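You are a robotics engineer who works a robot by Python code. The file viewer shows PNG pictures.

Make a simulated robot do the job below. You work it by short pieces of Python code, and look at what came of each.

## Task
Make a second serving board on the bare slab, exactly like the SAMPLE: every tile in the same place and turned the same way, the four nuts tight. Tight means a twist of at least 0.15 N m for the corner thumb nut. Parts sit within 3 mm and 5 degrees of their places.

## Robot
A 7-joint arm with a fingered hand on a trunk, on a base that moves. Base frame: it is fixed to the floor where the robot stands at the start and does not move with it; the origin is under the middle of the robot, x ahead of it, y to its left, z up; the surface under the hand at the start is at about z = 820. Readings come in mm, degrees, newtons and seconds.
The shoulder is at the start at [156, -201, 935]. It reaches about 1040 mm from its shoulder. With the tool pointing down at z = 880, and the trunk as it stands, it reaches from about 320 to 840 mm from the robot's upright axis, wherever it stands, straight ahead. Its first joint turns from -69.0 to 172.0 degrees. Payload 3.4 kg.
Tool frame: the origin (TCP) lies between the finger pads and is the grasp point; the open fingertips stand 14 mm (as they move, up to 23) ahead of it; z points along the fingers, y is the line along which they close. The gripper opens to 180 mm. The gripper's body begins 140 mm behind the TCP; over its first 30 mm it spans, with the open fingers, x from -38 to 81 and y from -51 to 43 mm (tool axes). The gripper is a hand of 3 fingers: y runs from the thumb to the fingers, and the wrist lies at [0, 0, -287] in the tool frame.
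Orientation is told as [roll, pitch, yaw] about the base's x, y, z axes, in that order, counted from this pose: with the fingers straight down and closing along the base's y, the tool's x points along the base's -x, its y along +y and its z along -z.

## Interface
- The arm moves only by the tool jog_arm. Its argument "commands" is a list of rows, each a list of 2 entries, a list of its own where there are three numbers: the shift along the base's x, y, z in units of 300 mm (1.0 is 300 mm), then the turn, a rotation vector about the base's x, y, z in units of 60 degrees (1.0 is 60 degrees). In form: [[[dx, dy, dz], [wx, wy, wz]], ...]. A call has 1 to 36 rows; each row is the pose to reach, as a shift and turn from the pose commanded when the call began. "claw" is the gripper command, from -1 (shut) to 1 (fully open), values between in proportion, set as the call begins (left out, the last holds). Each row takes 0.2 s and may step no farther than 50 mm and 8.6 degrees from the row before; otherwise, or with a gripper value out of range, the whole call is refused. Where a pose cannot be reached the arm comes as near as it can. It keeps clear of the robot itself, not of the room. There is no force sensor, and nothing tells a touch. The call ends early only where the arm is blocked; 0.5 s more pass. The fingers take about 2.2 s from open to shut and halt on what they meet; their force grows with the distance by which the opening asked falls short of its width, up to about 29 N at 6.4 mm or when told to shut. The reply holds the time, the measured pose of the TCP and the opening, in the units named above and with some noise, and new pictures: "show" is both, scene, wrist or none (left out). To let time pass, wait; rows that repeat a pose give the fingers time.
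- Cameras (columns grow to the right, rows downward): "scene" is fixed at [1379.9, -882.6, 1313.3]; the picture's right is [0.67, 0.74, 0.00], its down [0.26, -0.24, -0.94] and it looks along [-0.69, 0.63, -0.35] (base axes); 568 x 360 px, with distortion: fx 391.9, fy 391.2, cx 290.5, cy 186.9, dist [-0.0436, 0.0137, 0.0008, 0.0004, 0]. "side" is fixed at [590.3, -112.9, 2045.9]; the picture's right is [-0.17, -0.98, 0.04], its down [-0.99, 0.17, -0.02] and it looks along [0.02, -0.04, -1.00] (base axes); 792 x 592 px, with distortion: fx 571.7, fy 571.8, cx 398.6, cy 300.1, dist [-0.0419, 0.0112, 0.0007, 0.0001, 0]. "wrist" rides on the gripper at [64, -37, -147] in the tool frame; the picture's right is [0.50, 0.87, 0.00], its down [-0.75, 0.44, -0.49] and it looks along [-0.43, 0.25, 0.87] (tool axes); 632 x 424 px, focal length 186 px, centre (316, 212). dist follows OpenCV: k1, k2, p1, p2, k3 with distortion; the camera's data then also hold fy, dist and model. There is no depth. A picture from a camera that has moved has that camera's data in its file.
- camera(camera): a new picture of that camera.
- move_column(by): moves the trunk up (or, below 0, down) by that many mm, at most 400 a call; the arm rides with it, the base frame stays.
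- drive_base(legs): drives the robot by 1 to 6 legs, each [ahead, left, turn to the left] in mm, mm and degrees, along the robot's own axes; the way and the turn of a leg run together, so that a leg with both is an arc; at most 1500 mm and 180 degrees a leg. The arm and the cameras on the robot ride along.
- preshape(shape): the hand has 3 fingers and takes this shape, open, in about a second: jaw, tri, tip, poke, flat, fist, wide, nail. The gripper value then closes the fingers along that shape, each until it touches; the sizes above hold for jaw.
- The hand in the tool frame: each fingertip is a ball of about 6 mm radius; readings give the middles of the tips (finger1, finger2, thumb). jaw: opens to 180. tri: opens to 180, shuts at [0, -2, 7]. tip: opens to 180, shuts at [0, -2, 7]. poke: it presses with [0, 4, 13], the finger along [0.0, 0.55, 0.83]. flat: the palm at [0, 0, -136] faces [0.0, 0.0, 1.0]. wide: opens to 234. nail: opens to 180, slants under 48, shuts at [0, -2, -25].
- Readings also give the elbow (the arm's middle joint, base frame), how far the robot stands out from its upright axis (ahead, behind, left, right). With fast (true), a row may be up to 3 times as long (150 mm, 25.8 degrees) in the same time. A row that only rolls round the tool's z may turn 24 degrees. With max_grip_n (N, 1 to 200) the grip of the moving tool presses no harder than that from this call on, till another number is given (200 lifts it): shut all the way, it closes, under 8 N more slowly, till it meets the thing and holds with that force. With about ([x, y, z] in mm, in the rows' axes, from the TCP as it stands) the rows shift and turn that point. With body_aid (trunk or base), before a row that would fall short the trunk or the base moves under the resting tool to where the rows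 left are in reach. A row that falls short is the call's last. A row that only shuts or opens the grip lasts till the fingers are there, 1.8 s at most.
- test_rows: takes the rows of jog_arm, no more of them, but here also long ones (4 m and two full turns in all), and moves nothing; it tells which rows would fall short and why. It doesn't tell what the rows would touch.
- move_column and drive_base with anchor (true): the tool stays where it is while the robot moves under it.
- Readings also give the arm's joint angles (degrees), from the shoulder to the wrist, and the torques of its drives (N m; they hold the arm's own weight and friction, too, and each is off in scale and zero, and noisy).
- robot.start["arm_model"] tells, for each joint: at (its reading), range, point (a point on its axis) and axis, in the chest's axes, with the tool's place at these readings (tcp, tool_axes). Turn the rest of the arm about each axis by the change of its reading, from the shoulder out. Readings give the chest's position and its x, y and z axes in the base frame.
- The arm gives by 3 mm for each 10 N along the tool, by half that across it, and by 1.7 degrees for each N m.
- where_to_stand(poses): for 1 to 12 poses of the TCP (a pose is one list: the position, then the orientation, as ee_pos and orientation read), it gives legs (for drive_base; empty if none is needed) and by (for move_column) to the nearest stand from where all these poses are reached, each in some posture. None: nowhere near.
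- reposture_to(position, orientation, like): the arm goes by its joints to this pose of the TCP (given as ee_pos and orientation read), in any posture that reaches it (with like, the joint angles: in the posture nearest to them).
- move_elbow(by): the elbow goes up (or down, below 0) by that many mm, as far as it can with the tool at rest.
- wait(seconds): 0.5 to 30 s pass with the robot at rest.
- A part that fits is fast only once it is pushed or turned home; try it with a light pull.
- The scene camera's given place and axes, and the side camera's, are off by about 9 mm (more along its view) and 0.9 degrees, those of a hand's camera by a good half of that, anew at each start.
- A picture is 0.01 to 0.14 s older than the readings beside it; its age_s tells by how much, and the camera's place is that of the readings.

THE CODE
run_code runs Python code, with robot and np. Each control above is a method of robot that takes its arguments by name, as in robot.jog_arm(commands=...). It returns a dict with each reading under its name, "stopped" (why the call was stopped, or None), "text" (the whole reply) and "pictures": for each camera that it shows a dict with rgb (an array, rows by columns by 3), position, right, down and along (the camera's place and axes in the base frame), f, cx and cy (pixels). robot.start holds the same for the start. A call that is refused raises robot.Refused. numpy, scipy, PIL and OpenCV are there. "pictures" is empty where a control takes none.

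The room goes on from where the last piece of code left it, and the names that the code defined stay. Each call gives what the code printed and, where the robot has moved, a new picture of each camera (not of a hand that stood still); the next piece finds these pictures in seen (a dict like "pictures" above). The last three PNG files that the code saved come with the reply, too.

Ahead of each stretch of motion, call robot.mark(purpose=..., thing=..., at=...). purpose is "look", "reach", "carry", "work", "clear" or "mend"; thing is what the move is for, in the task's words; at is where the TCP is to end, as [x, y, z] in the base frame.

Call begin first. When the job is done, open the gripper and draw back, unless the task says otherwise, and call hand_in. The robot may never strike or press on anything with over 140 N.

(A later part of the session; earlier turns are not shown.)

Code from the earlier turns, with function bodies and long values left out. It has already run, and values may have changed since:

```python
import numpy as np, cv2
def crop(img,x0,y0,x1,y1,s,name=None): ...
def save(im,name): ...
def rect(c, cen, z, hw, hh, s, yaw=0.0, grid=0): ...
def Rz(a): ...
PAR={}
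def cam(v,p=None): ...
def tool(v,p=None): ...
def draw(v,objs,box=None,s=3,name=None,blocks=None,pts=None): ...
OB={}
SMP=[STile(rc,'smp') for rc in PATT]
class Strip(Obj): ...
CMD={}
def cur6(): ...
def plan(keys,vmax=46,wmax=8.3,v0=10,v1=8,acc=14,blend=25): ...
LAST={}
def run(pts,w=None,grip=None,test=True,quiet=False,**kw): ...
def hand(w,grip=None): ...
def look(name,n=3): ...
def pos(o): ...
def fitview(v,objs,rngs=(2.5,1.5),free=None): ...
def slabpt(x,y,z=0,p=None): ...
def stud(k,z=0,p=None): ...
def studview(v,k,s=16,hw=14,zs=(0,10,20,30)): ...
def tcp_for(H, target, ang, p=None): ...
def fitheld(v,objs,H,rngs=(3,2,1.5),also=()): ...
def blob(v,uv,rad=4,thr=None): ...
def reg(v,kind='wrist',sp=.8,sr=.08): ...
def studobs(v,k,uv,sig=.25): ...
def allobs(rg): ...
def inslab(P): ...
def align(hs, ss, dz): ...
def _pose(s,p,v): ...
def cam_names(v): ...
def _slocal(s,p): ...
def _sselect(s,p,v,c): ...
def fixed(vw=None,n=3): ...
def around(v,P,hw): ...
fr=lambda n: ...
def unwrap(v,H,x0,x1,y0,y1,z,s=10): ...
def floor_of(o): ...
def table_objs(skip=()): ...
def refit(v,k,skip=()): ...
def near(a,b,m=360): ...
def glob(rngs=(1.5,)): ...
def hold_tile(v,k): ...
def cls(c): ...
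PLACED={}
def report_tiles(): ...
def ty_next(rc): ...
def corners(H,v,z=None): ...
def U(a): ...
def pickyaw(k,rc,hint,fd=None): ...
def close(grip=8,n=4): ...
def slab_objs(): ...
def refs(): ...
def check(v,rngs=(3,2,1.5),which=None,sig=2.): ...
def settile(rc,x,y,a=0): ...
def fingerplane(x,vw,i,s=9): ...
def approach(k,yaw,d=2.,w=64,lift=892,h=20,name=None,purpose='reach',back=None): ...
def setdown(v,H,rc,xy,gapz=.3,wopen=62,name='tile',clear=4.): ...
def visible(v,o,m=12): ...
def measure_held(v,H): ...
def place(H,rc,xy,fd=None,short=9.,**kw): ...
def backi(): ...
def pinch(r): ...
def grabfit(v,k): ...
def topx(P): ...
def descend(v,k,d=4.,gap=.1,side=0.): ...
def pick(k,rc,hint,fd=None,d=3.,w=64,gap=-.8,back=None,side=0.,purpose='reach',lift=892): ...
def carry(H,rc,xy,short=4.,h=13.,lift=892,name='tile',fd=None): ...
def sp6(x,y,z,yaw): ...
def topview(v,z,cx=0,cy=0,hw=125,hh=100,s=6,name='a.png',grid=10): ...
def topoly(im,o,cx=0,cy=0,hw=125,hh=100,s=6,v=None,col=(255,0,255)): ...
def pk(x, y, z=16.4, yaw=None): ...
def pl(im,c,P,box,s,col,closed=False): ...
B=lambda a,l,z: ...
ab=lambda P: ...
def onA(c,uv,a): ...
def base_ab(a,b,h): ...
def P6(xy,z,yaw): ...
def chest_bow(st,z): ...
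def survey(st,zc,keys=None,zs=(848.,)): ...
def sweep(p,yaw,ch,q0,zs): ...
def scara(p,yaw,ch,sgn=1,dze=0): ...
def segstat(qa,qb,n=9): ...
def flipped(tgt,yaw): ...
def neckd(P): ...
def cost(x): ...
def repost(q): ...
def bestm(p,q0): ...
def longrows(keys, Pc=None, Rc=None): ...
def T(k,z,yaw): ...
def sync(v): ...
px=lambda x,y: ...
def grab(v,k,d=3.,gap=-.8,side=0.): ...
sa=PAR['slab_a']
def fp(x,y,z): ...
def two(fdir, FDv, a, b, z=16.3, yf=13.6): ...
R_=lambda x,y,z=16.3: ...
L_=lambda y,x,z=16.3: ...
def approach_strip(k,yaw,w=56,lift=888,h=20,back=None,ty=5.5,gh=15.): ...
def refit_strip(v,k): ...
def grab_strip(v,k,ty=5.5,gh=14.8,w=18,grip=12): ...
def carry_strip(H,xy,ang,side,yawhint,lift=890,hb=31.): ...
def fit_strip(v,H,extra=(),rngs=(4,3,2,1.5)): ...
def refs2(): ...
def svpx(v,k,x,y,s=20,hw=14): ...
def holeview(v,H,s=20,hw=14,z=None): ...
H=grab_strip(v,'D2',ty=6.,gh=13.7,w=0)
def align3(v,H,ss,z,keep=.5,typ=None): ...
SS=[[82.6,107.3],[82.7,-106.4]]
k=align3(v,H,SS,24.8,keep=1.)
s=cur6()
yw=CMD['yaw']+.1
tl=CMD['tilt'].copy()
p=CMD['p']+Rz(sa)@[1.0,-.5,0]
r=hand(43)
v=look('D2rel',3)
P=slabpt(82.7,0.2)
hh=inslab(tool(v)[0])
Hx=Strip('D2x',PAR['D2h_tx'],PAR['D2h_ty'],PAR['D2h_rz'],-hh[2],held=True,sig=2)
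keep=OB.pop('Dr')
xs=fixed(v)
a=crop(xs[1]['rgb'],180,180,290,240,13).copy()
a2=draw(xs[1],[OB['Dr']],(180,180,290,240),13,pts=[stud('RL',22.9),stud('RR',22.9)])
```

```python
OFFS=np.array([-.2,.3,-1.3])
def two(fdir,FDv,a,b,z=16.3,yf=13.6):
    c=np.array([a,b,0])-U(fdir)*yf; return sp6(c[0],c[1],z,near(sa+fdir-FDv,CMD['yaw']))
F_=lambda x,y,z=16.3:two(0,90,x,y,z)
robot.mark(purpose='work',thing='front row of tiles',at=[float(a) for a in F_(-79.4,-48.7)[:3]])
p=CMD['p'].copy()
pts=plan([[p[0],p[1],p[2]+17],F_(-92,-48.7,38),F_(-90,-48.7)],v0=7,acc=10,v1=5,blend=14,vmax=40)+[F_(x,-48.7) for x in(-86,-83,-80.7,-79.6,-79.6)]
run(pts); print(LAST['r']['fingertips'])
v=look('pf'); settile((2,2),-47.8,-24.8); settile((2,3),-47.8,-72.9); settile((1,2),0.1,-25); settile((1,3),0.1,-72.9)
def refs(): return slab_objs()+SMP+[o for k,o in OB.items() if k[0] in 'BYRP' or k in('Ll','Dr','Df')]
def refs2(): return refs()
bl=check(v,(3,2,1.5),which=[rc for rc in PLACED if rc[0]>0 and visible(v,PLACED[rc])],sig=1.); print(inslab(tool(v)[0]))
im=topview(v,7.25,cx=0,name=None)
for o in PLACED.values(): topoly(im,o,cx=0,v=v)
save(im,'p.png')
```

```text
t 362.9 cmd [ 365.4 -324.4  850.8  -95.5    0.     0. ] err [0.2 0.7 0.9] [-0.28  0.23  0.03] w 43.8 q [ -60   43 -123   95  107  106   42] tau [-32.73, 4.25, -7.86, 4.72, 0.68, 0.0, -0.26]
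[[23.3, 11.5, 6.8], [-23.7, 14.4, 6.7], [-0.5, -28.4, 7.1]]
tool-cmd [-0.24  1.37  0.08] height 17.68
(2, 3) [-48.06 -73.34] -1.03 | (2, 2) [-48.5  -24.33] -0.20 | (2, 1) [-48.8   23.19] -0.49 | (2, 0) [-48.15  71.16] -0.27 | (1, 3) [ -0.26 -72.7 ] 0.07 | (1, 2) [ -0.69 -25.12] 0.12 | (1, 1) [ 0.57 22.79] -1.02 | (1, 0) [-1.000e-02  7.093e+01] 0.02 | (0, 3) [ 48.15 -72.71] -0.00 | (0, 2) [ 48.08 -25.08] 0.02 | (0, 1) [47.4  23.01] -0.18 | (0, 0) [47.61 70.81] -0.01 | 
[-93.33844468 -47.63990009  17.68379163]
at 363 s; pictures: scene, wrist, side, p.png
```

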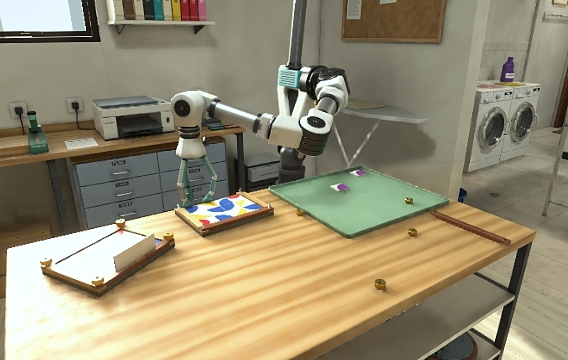

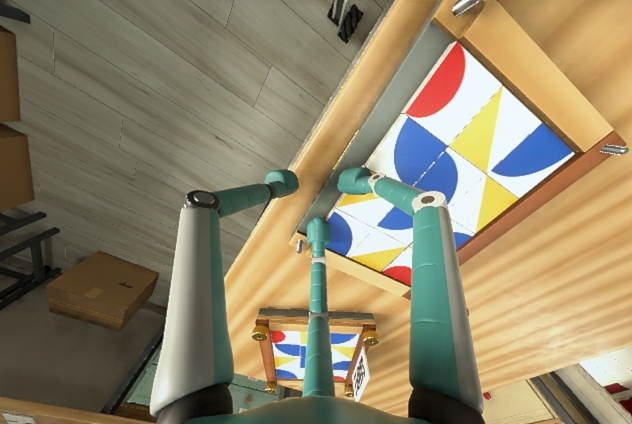

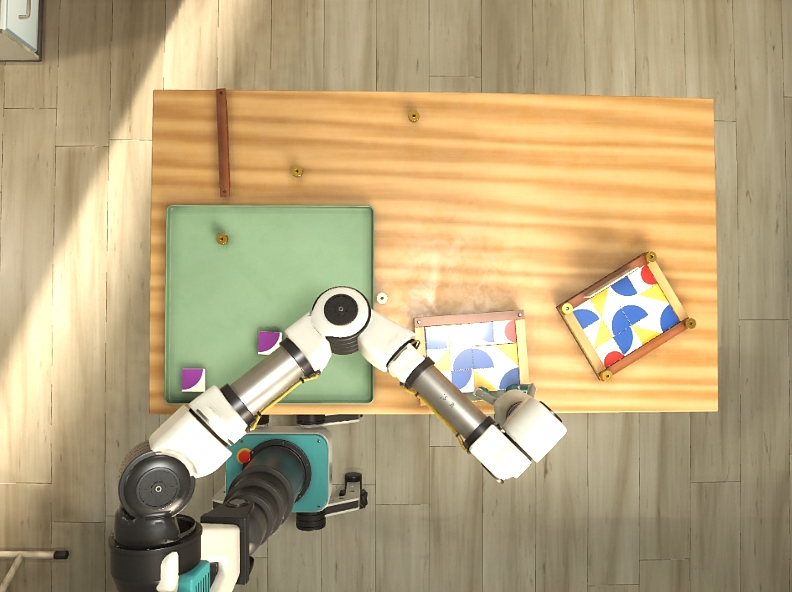

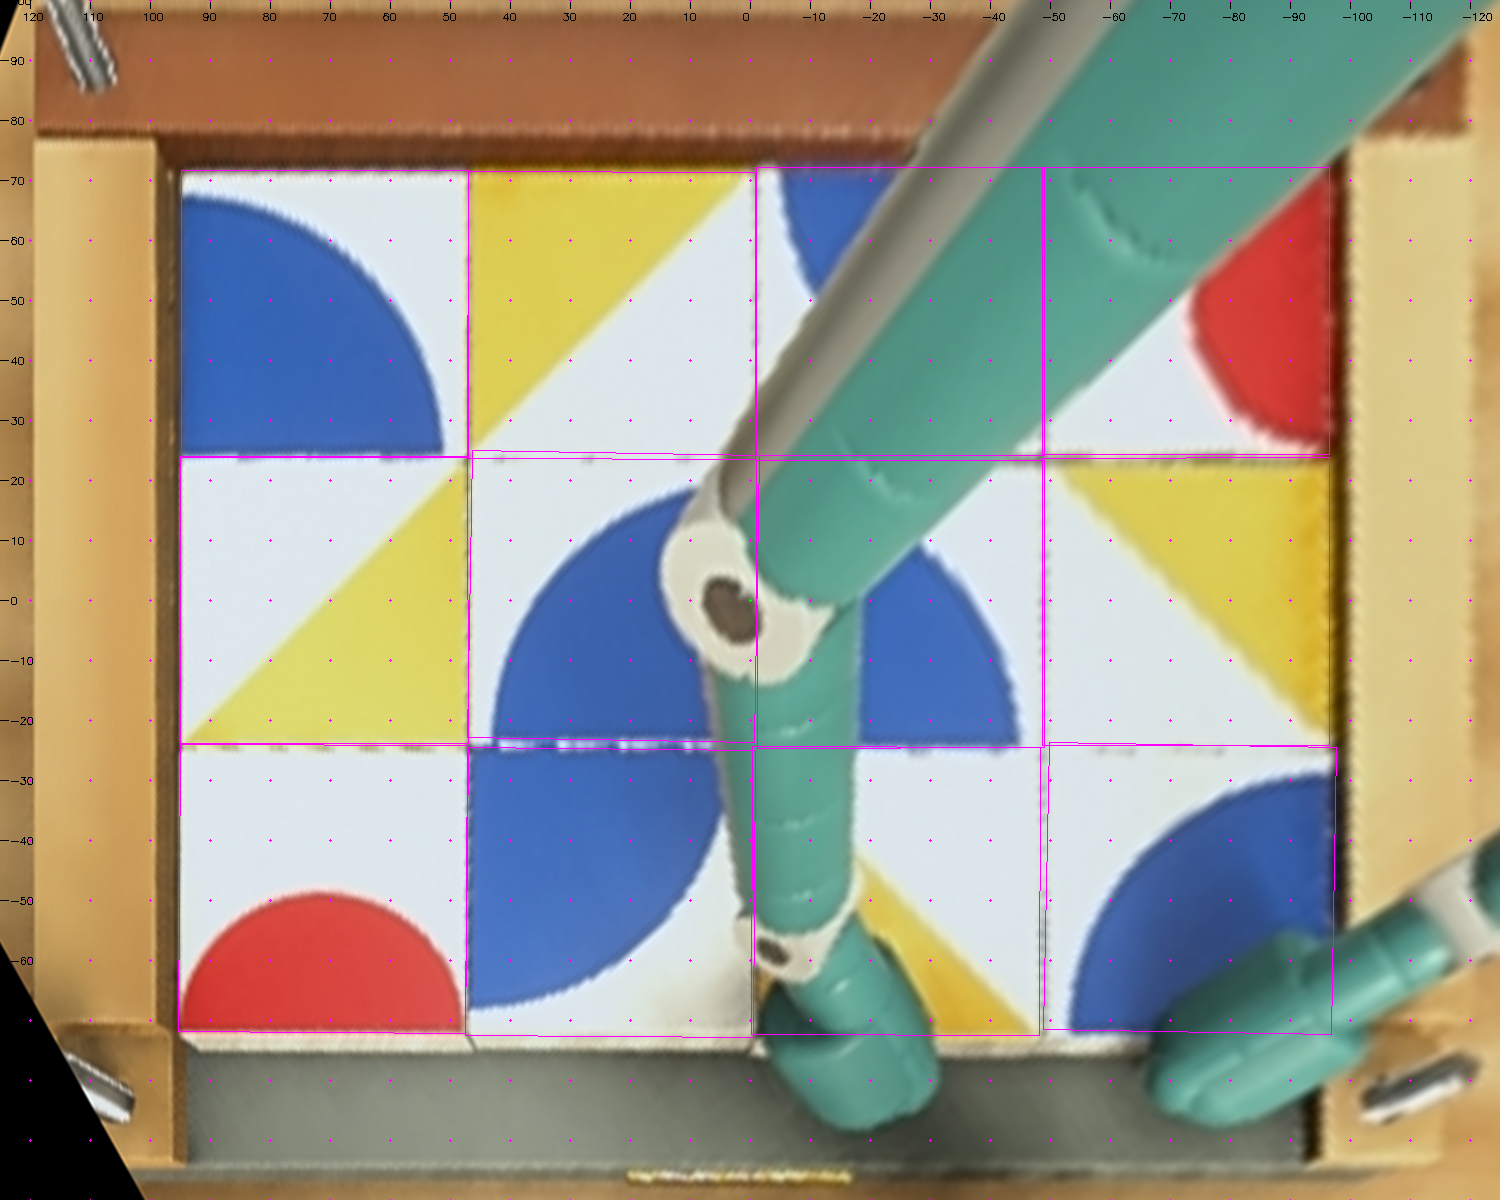

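```python
run([F_(-79.4,-48.7,14.8)]*2); print(LAST['r']['fingertips'])
robot.mark(purpose='work',thing='front row of tiles',at=[float(a) for a in F_(-79.4,47.3)[:3]])
pts=plan([F_(-87,-45,16.5),F_(-87,44,16.5),F_(-85,47.3,15.4)],v0=6,acc=10,v1=5,blend=8,vmax=32)+[F_(x,47.3,15.4) for x in(-82,-80.3,-79.5,-79.5)]
run(pts); print(LAST['r']['fingertips'])
v=look('pf')
bl=check(v,(3,2,1.5),which=[rc for rc in PLACED if visible(v,PLACED[rc])],sig=1.); print(inslab(tool(v)[0]))
im=topview(v,7.25,cx=0,name=None)
for o in PLACED.values(): topoly(im,o,cx=0,v=v)
save(im,'p.png')
```

```text
t 363.9 cmd [ 365.6 -324.4  849.3  -95.5    0.     0. ] err [0.3 2.  0.8] [-0.29  0.13  0.03] w 43.4 q [ -60   43 -122   95  107  106   42] tau [-30.6, 4.41, -7.57, 4.08, 0.86, 0.3, -0.18]
[[23.3, 11.5, 6.8], [-24.1, 12.1, 7.0], [-0.5, -28.4, 7.1]]
t 366.3 cmd [ 374.8 -228.8  849.9  -95.5    0.     0. ] err [ 0.  -0.5  0.3] [-0.28  0.23  0.03] w 42.9 q [ -57   54 -122  116  100  104   30] tau [-25.32, 5.79, -7.72, 3.8, 0.88, 0.12, -0.1]
[[24.4, 14.4, 7.2], [-24.4, 14.0, 7.5], [-0.5, -28.4, 7.1]]
tool-cmd [-0.51  0.15 -0.37] height 16.33
(2, 3) [-47.72 -73.72] -1.18 | (2, 2) [-46.72 -24.5 ] -0.15 | (2, 1) [-48.64  23.13] -0.79 | (2, 0) [-47.56  70.91] 0.09 | (1, 3) [  0.33 -72.82] -0.33 | (1, 2) [  1.31 -24.41] 0.38 | (1, 1) [ 0.22 23.16] -0.45 | (1, 0) [ 0.57 70.57] 0.03 | (0, 3) [ 48.58 -73.  ] 0.28 | (0, 2) [ 48.81 -24.71] -0.40 | (0, 1) [46.81 23.02] -0.26 | (0, 0) [47.96 70.63] -0.23 | 
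[-93.3890287   47.11676539  16.33068968]
at 366 s; pictures: scene, wrist, side, p.png
```

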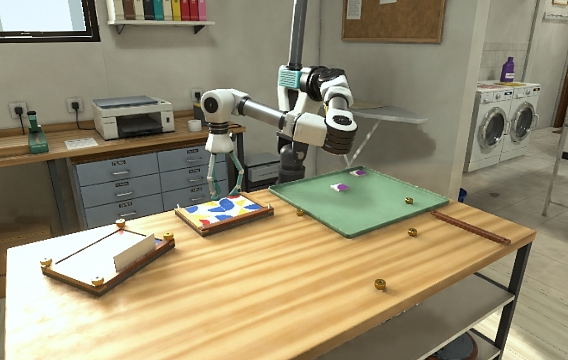

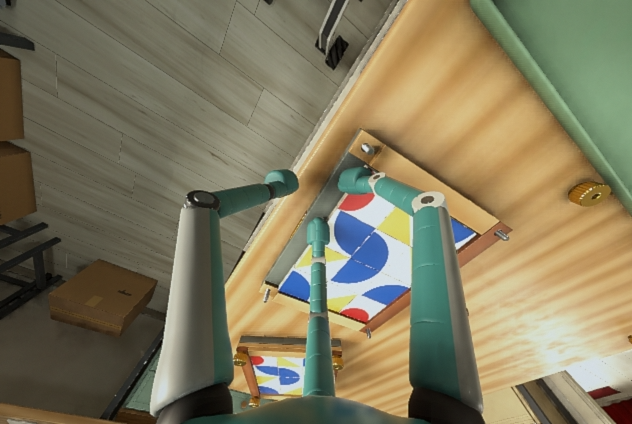

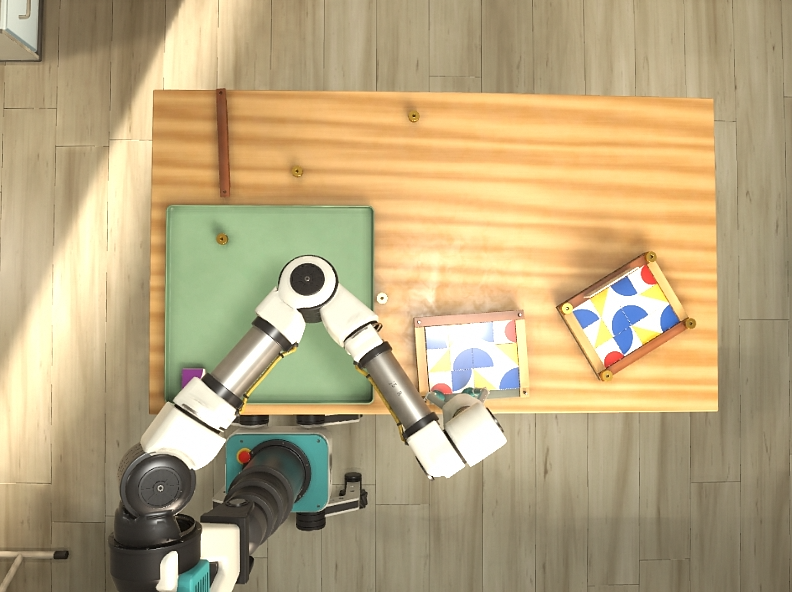

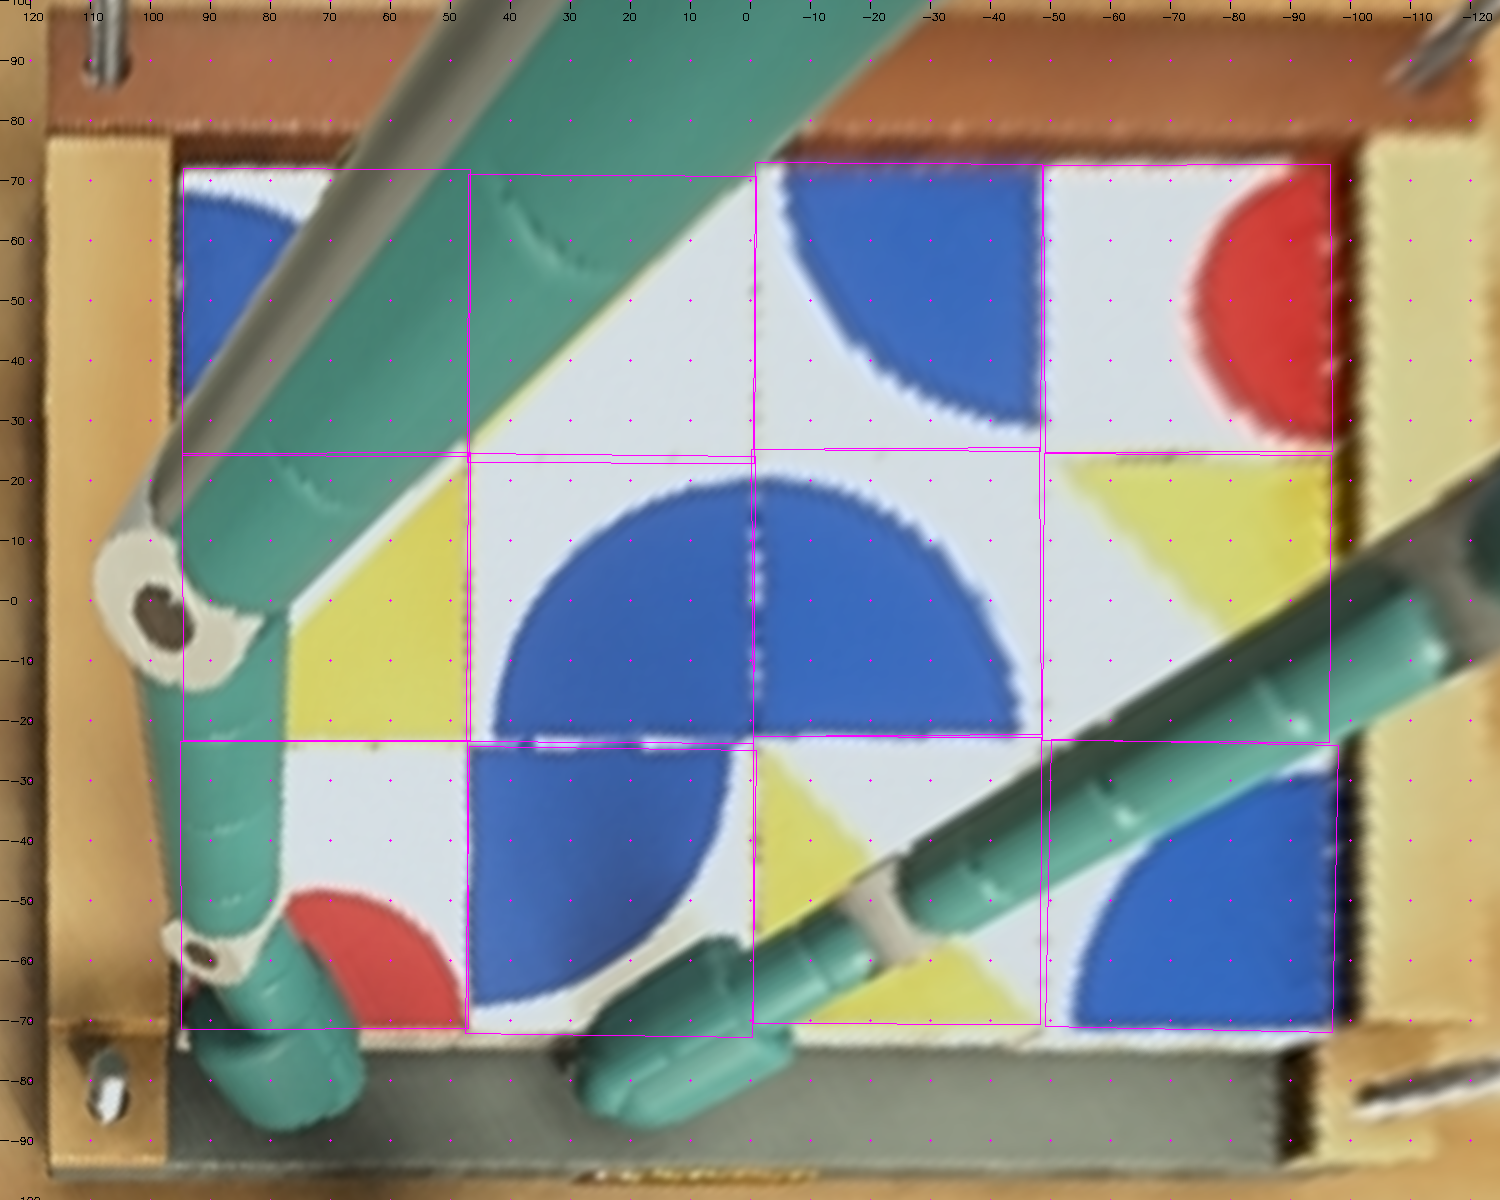

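```python
settile((2,1),-47.6,22.9); settile((1,1),.5,22.9); settile((0,1),48.4,23); settile((2,3),-47.3,-72.9)
im=topview(v,7.25,cx=-70,cy=50,hw=70,hh=25,s=13,name=None,grid=5)
for x_,col in((-72.75,(255,0,0)),): cv2.line(im,(0,int((25-(x_+70))*13)),(im.shape[1],int((25-(x_+70))*13)),col,1)
im2=topview(v,0,cx=-70,cy=50,hw=70,hh=25,s=13,name=None,grid=5); cv2.line(im2,(0,int((25-(-72.75+70))*13)),(im.shape[1],int((25-(-72.75+70))*13)),(255,0,0),1)
save(np.vstack([im,im2]),'p.png')
```

```text
at 366 s; pictures: p.png
```

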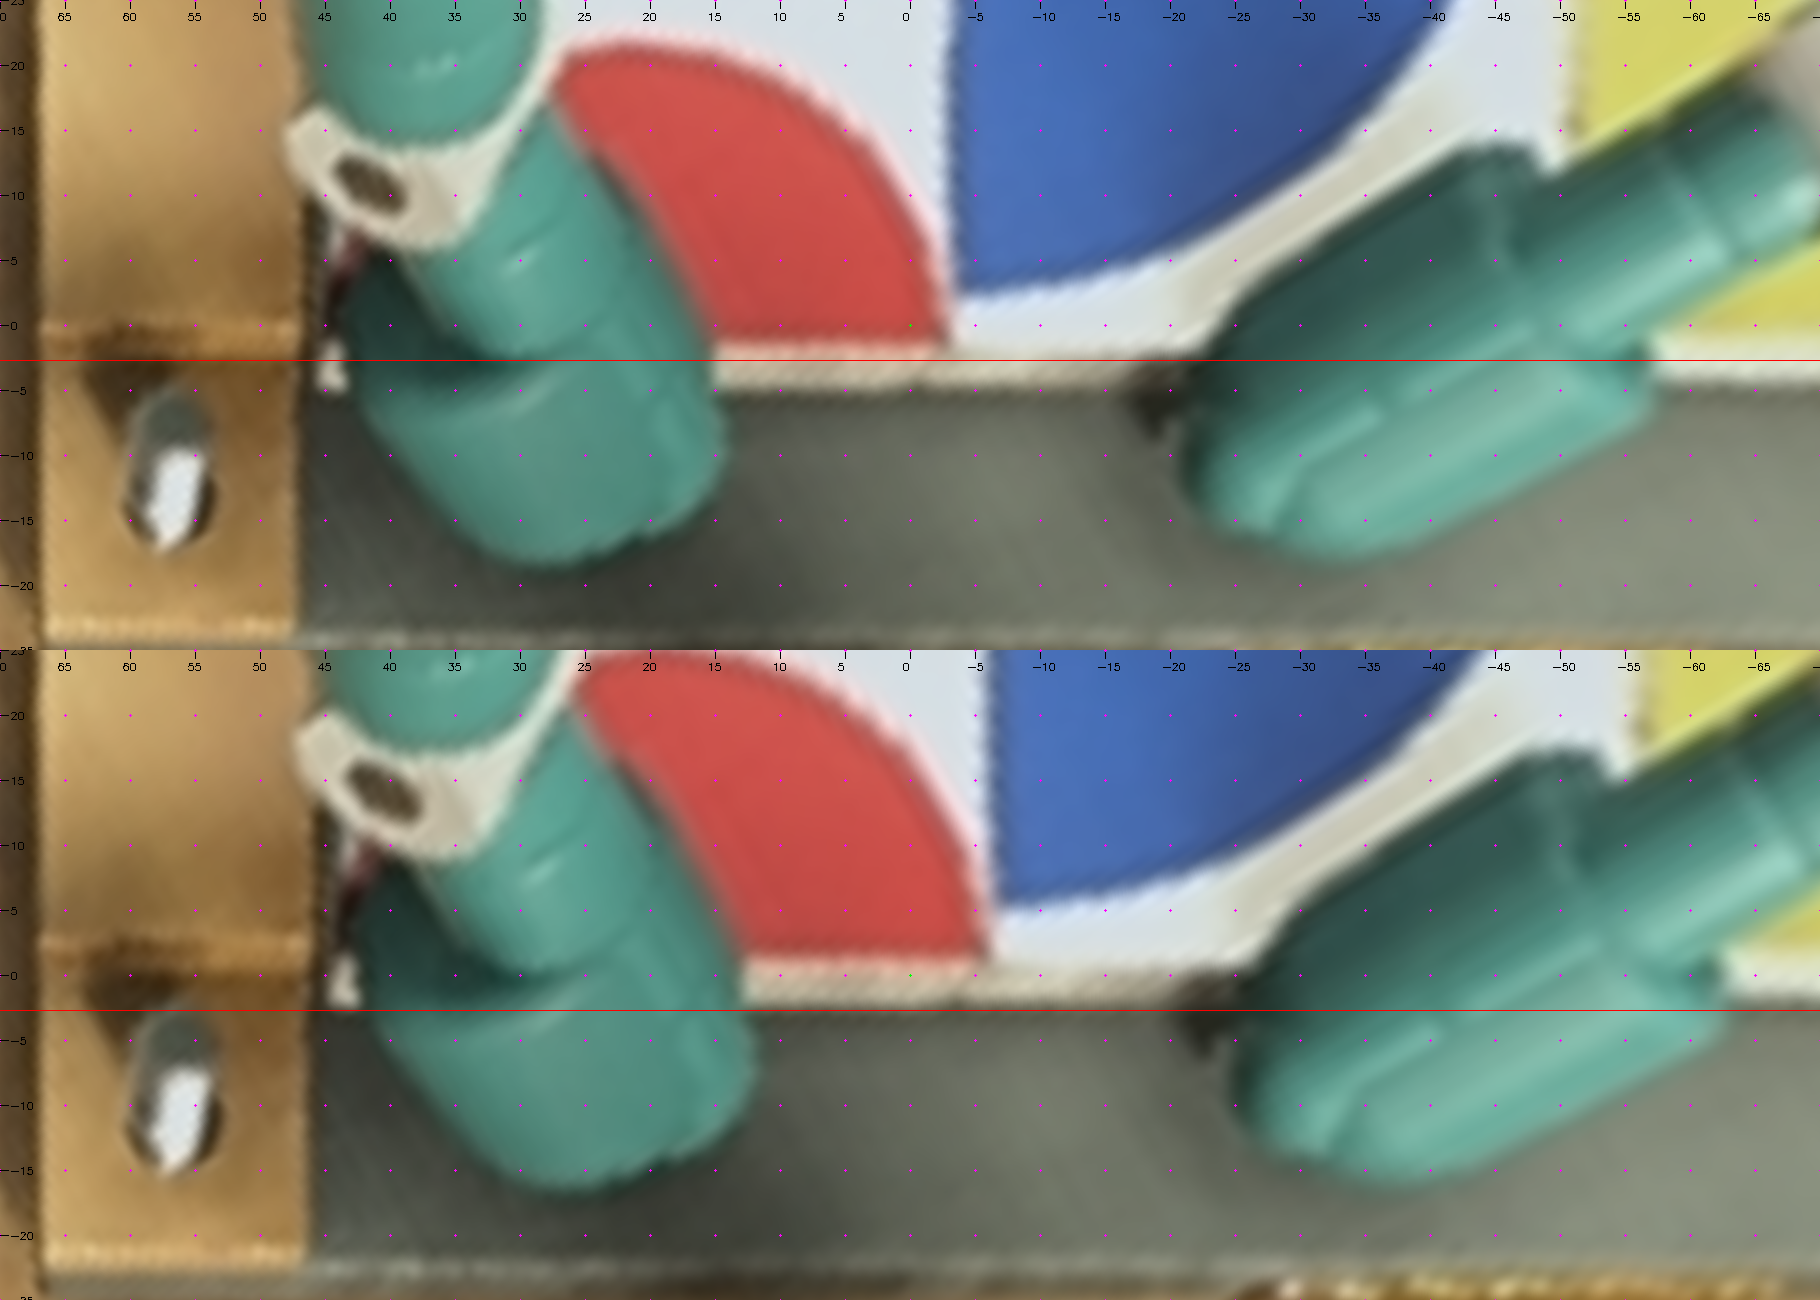

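```python
run([F_(-78.8,47.3,15.4)]*2,quiet=True)
for rc,xy in(((2,0),(-47,70.9)),((2,1),(-47,22.9)),((1,0),(.9,70.8)),((1,1),(.9,22.9)),((0,0),(48.7,70.8)),((0,1),(48.7,23))): settile(rc,*xy)
v=approach_strip('D1',near(PAR['D1_a'],-7,180),w=46,ty=6.,gh=14.,back=Rz(sa)@[-6,0,0]); bl=refit_strip(v,'D1')
draw(v,table_objs(),(180,10,480,330),4,'a.png',bl)
sv,sc=fixed(); x=rect(cam(sv),slabpt(0,0)[:2],840.4,130,105,5,sa,0); 
print([ (o.n,round(PAR[o.n+'_a'],1)) for o in SMP][:4])
save(x,'b.png')
```

```text
t 373.8 cmd [1004.9  166.2  854.    -6.8    0.     0. ] err [-0.7 -0.3 -0.2] [-0.36 -0.46 -0.18] w 46.1 q [-46 128 -94  90  66  64  40] tau [7.35, 14.06, -7.25, -2.79, 0.73, 0.09, -0.21]
tool-cmd [ 0.13 -1.02  0.61] moved [ 0.2  -0.01 -0.02] sd z 0.22 n 54
[('smp', np.float64(21.2)), ('smp', np.float64(21.2)), ('smp', np.float64(21.2)), ('smp', np.float64(21.2))]
at 374 s; pictures: scene, wrist, side, a.png, b.png
```

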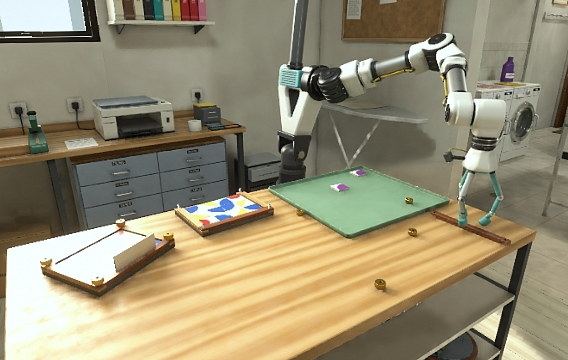

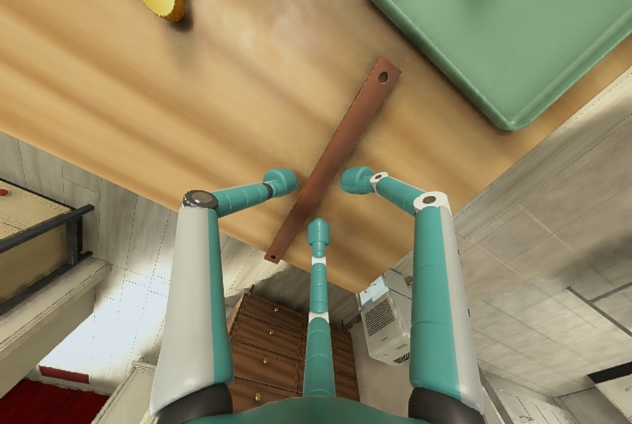

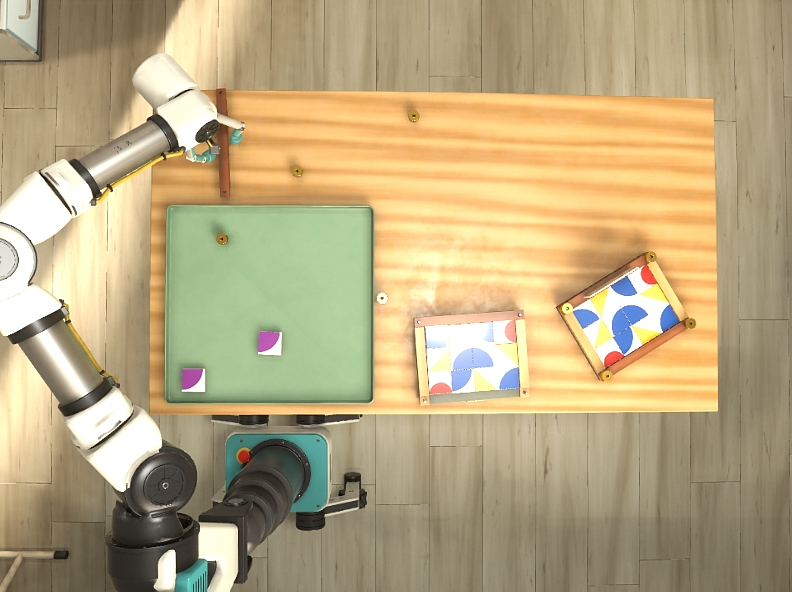

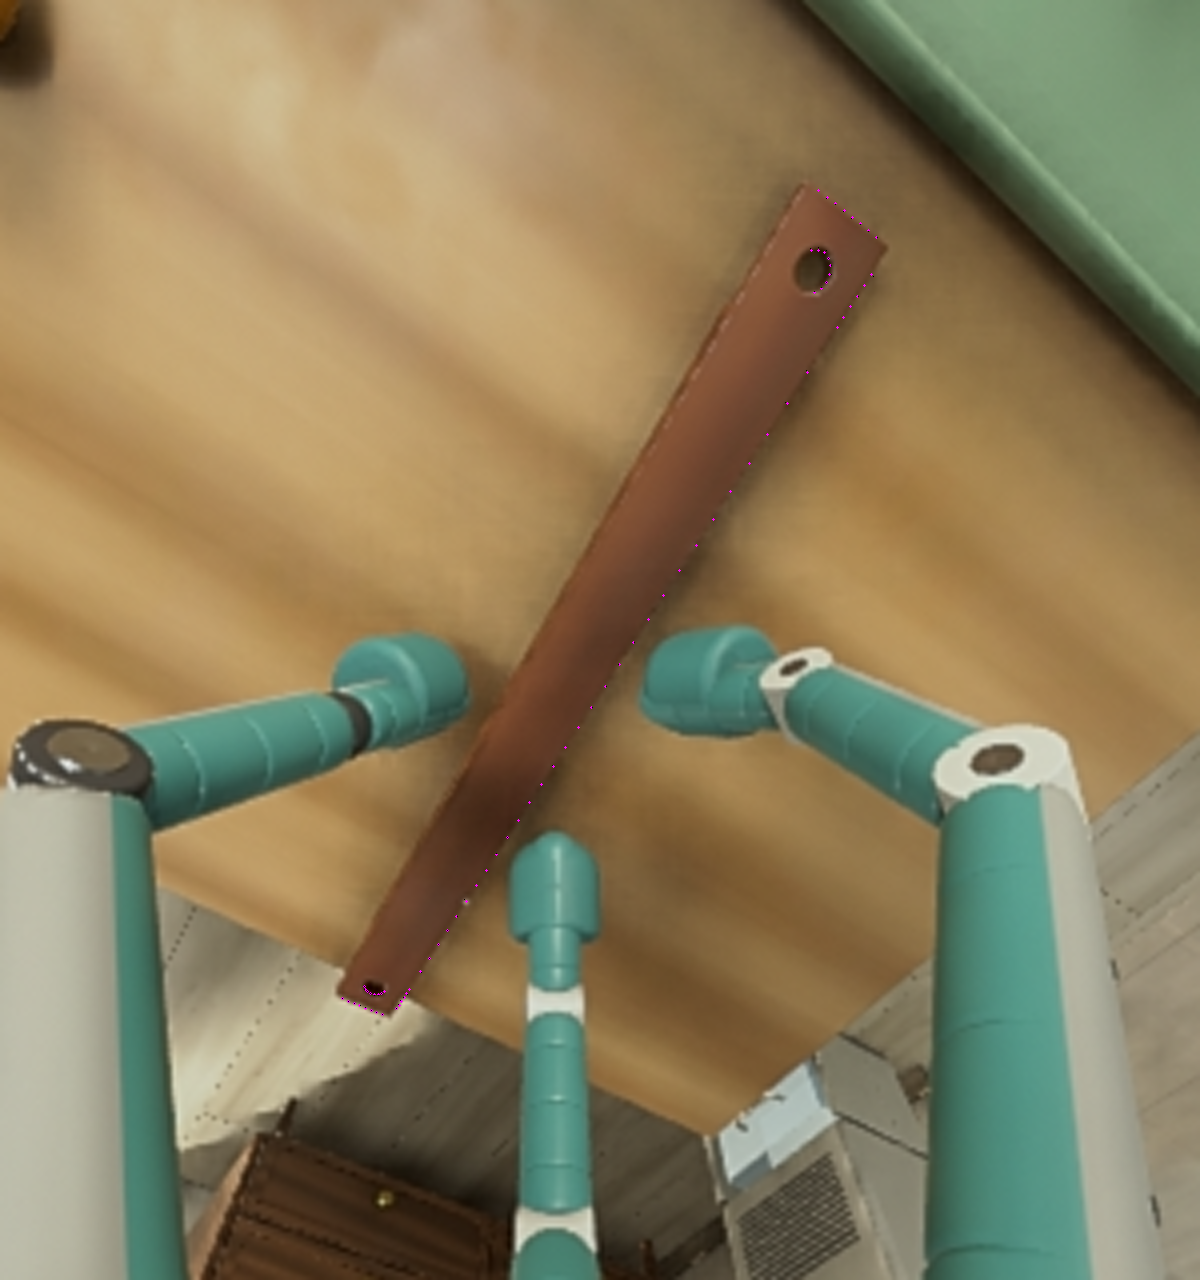

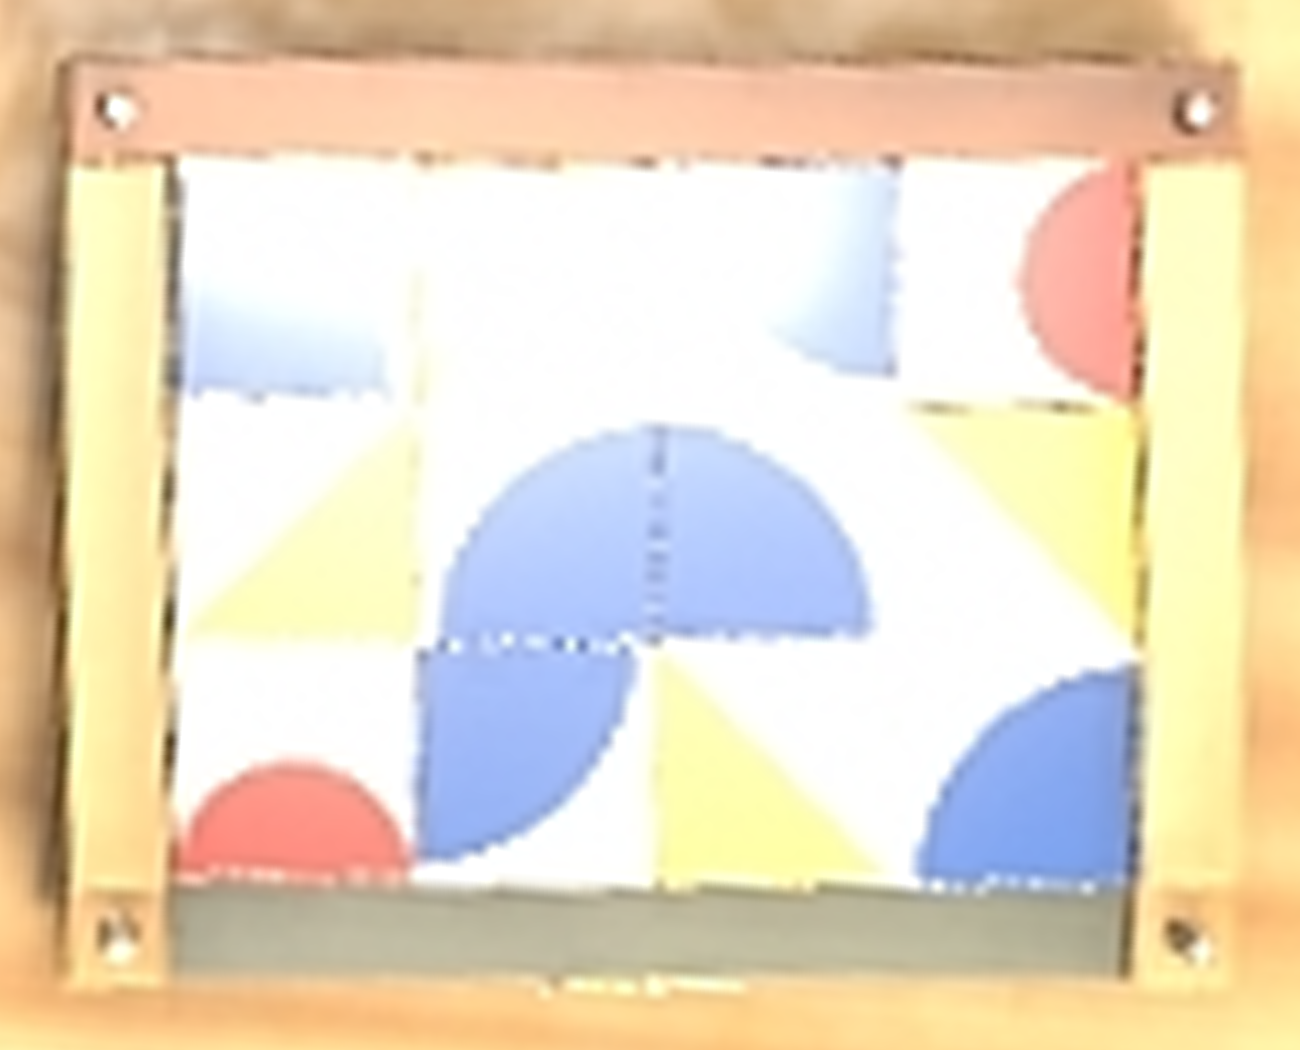

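```python
WGT=.5
H=grab_strip(v,'D1',ty=6.,gh=13.6,w=0); WGT=.25
```

```text
t 375.0 cmd [1005.1  166.7  833.3   -6.7    0.     0. ] err [ 0.  -0.5  1.4] [-0.42 -0.15 -0.16] w 46.1 q [-47 127 -92  90  66  62  40] tau [6.69, 13.4, -6.36, -2.61, 0.54, -0.08, -0.15]
t 376.8 cmd [1005.1  166.7  833.3   -6.7    0.     0. ] err [1.1 0.2 0.4] [-0.35 -0.36 -0.16] w 23.2 q [-47 127 -91  90  66  62  40] tau [6.14, 14.77, -7.03, -3.13, 0.59, 0.26, -0.13]
[[5.3, 8.0, 4.5], [-4.6, 8.0, 3.9], [-0.1, -19.5, 7.0]]
grip height 13.17
D1h_tx=-2.21(0.53)  D1h_ty=-6.15(0.42)  D1h_tz=-13.98(0.75)  D1h_rx=0.68(2.04)  D1h_ry=-0.32(0.66)  D1h_rz=-0.04(0.18)
at 377 s; pictures: scene, wrist, side, g.png
```

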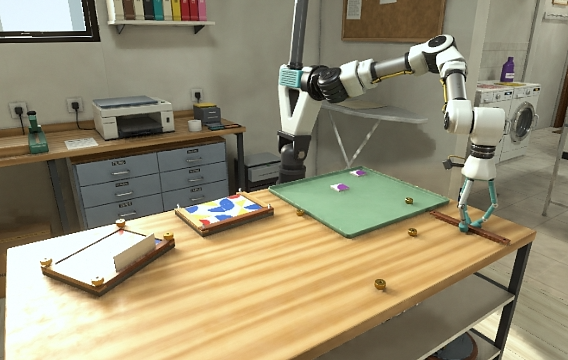

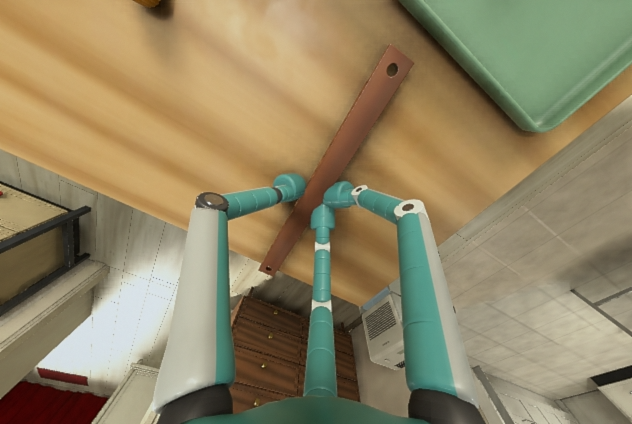

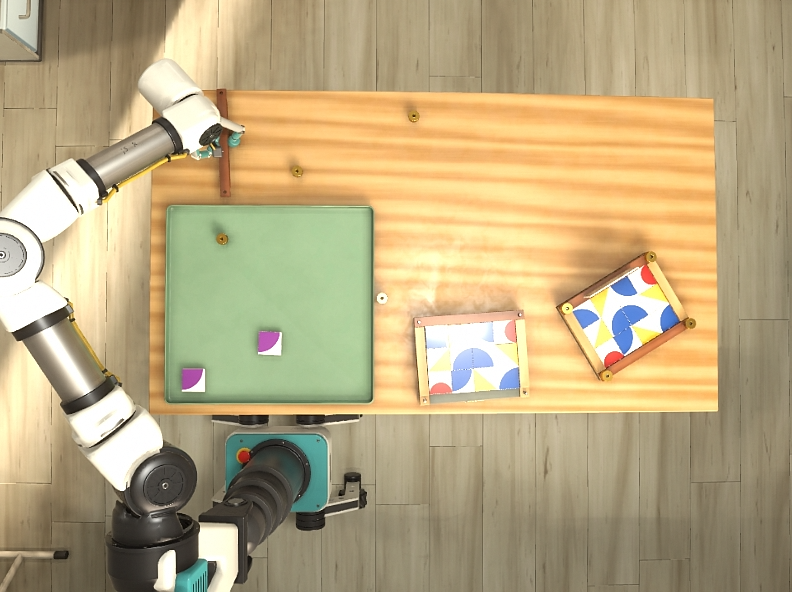

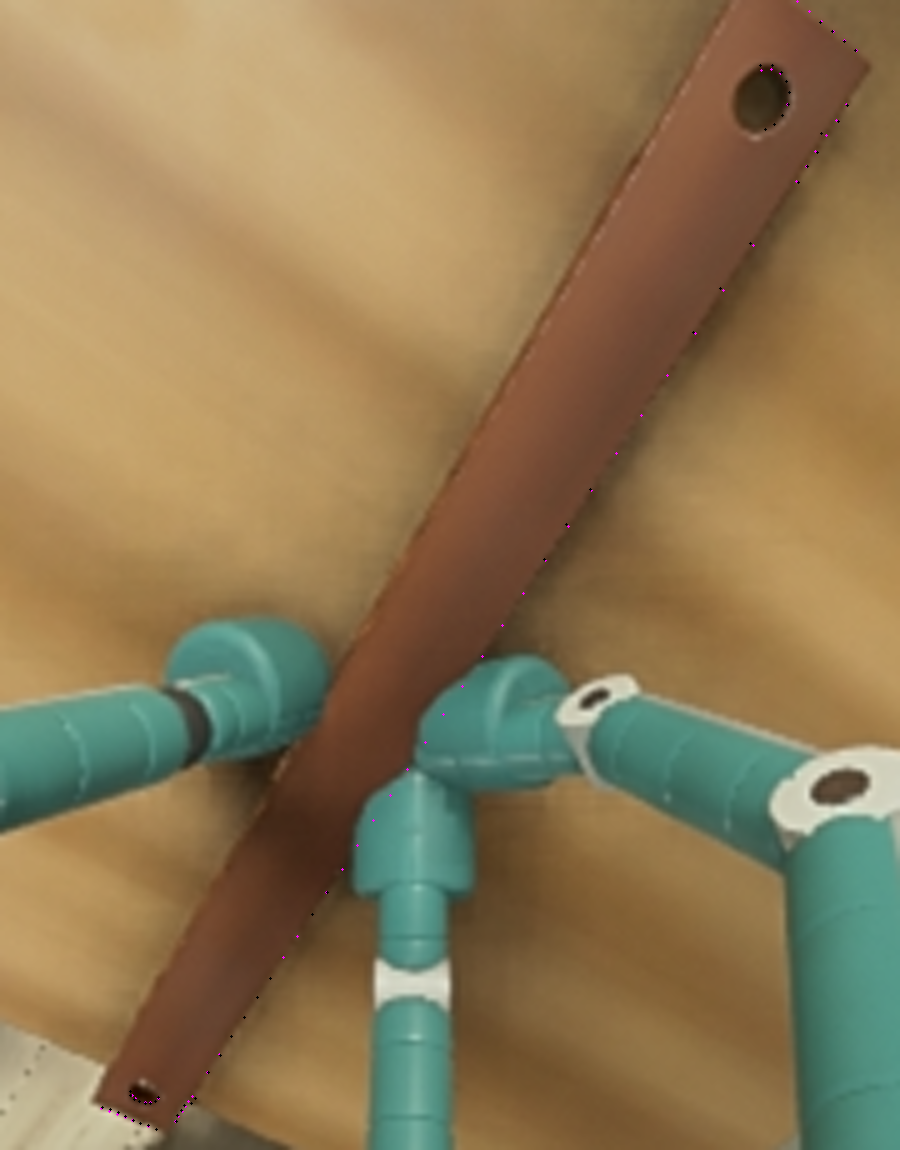

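```python
OFFS=np.array([-.2,.4,-.5])
v=carry_strip(H,(-82.66,0),90,(18,0),-95,hb=26.5,lift=893); xs=fixed(v)
bl=fit_strip(v,H,xs)
draw(v,[H]+slab_objs(),(200,10,460,290),5,'a.png',bl)
save(np.hstack([studview(v,k,20,14,(PAR['sth'],)) for k in ('FL','FR')]),'b.png')
```

```text
after lift [[5.1, 7.5, 5.3], [-3.5, 7.9, 3.3], [-0.1, -19.5, 7.0]] 22.4
t 383.8 cmd [ 404.5 -281.5  874.1  -95.5    0.     0. ] err [ 0.1 -0.2 -0.3] [-0.47  0.35  0.09] w 21.4 q [ -60   52 -123  105  101  106   39] tau [-28.33, 5.17, -8.47, 4.47, 0.65, -0.02, -0.25]
[[5.2, 6.9, 4.7], [-4.7, 6.7, 5.1], [-0.1, -19.5, 7.0]]
D1h_tx=-1.05(0.15)  D1h_ty=-6.28(0.25)  D1h_tz=-13.55(0.20)  D1h_rx=2.52(1.41)  D1h_ry=-0.07(0.17)  D1h_rz=0.20(0.06)
tool-cmd [ 0.21  0.47 -0.93]
holes (bottom) [[-64.28, -107.94, 33.08], [-65.07, 105.73, 31.02]]
at 384 s; pictures: scene, wrist, side, a.png, b.png
```

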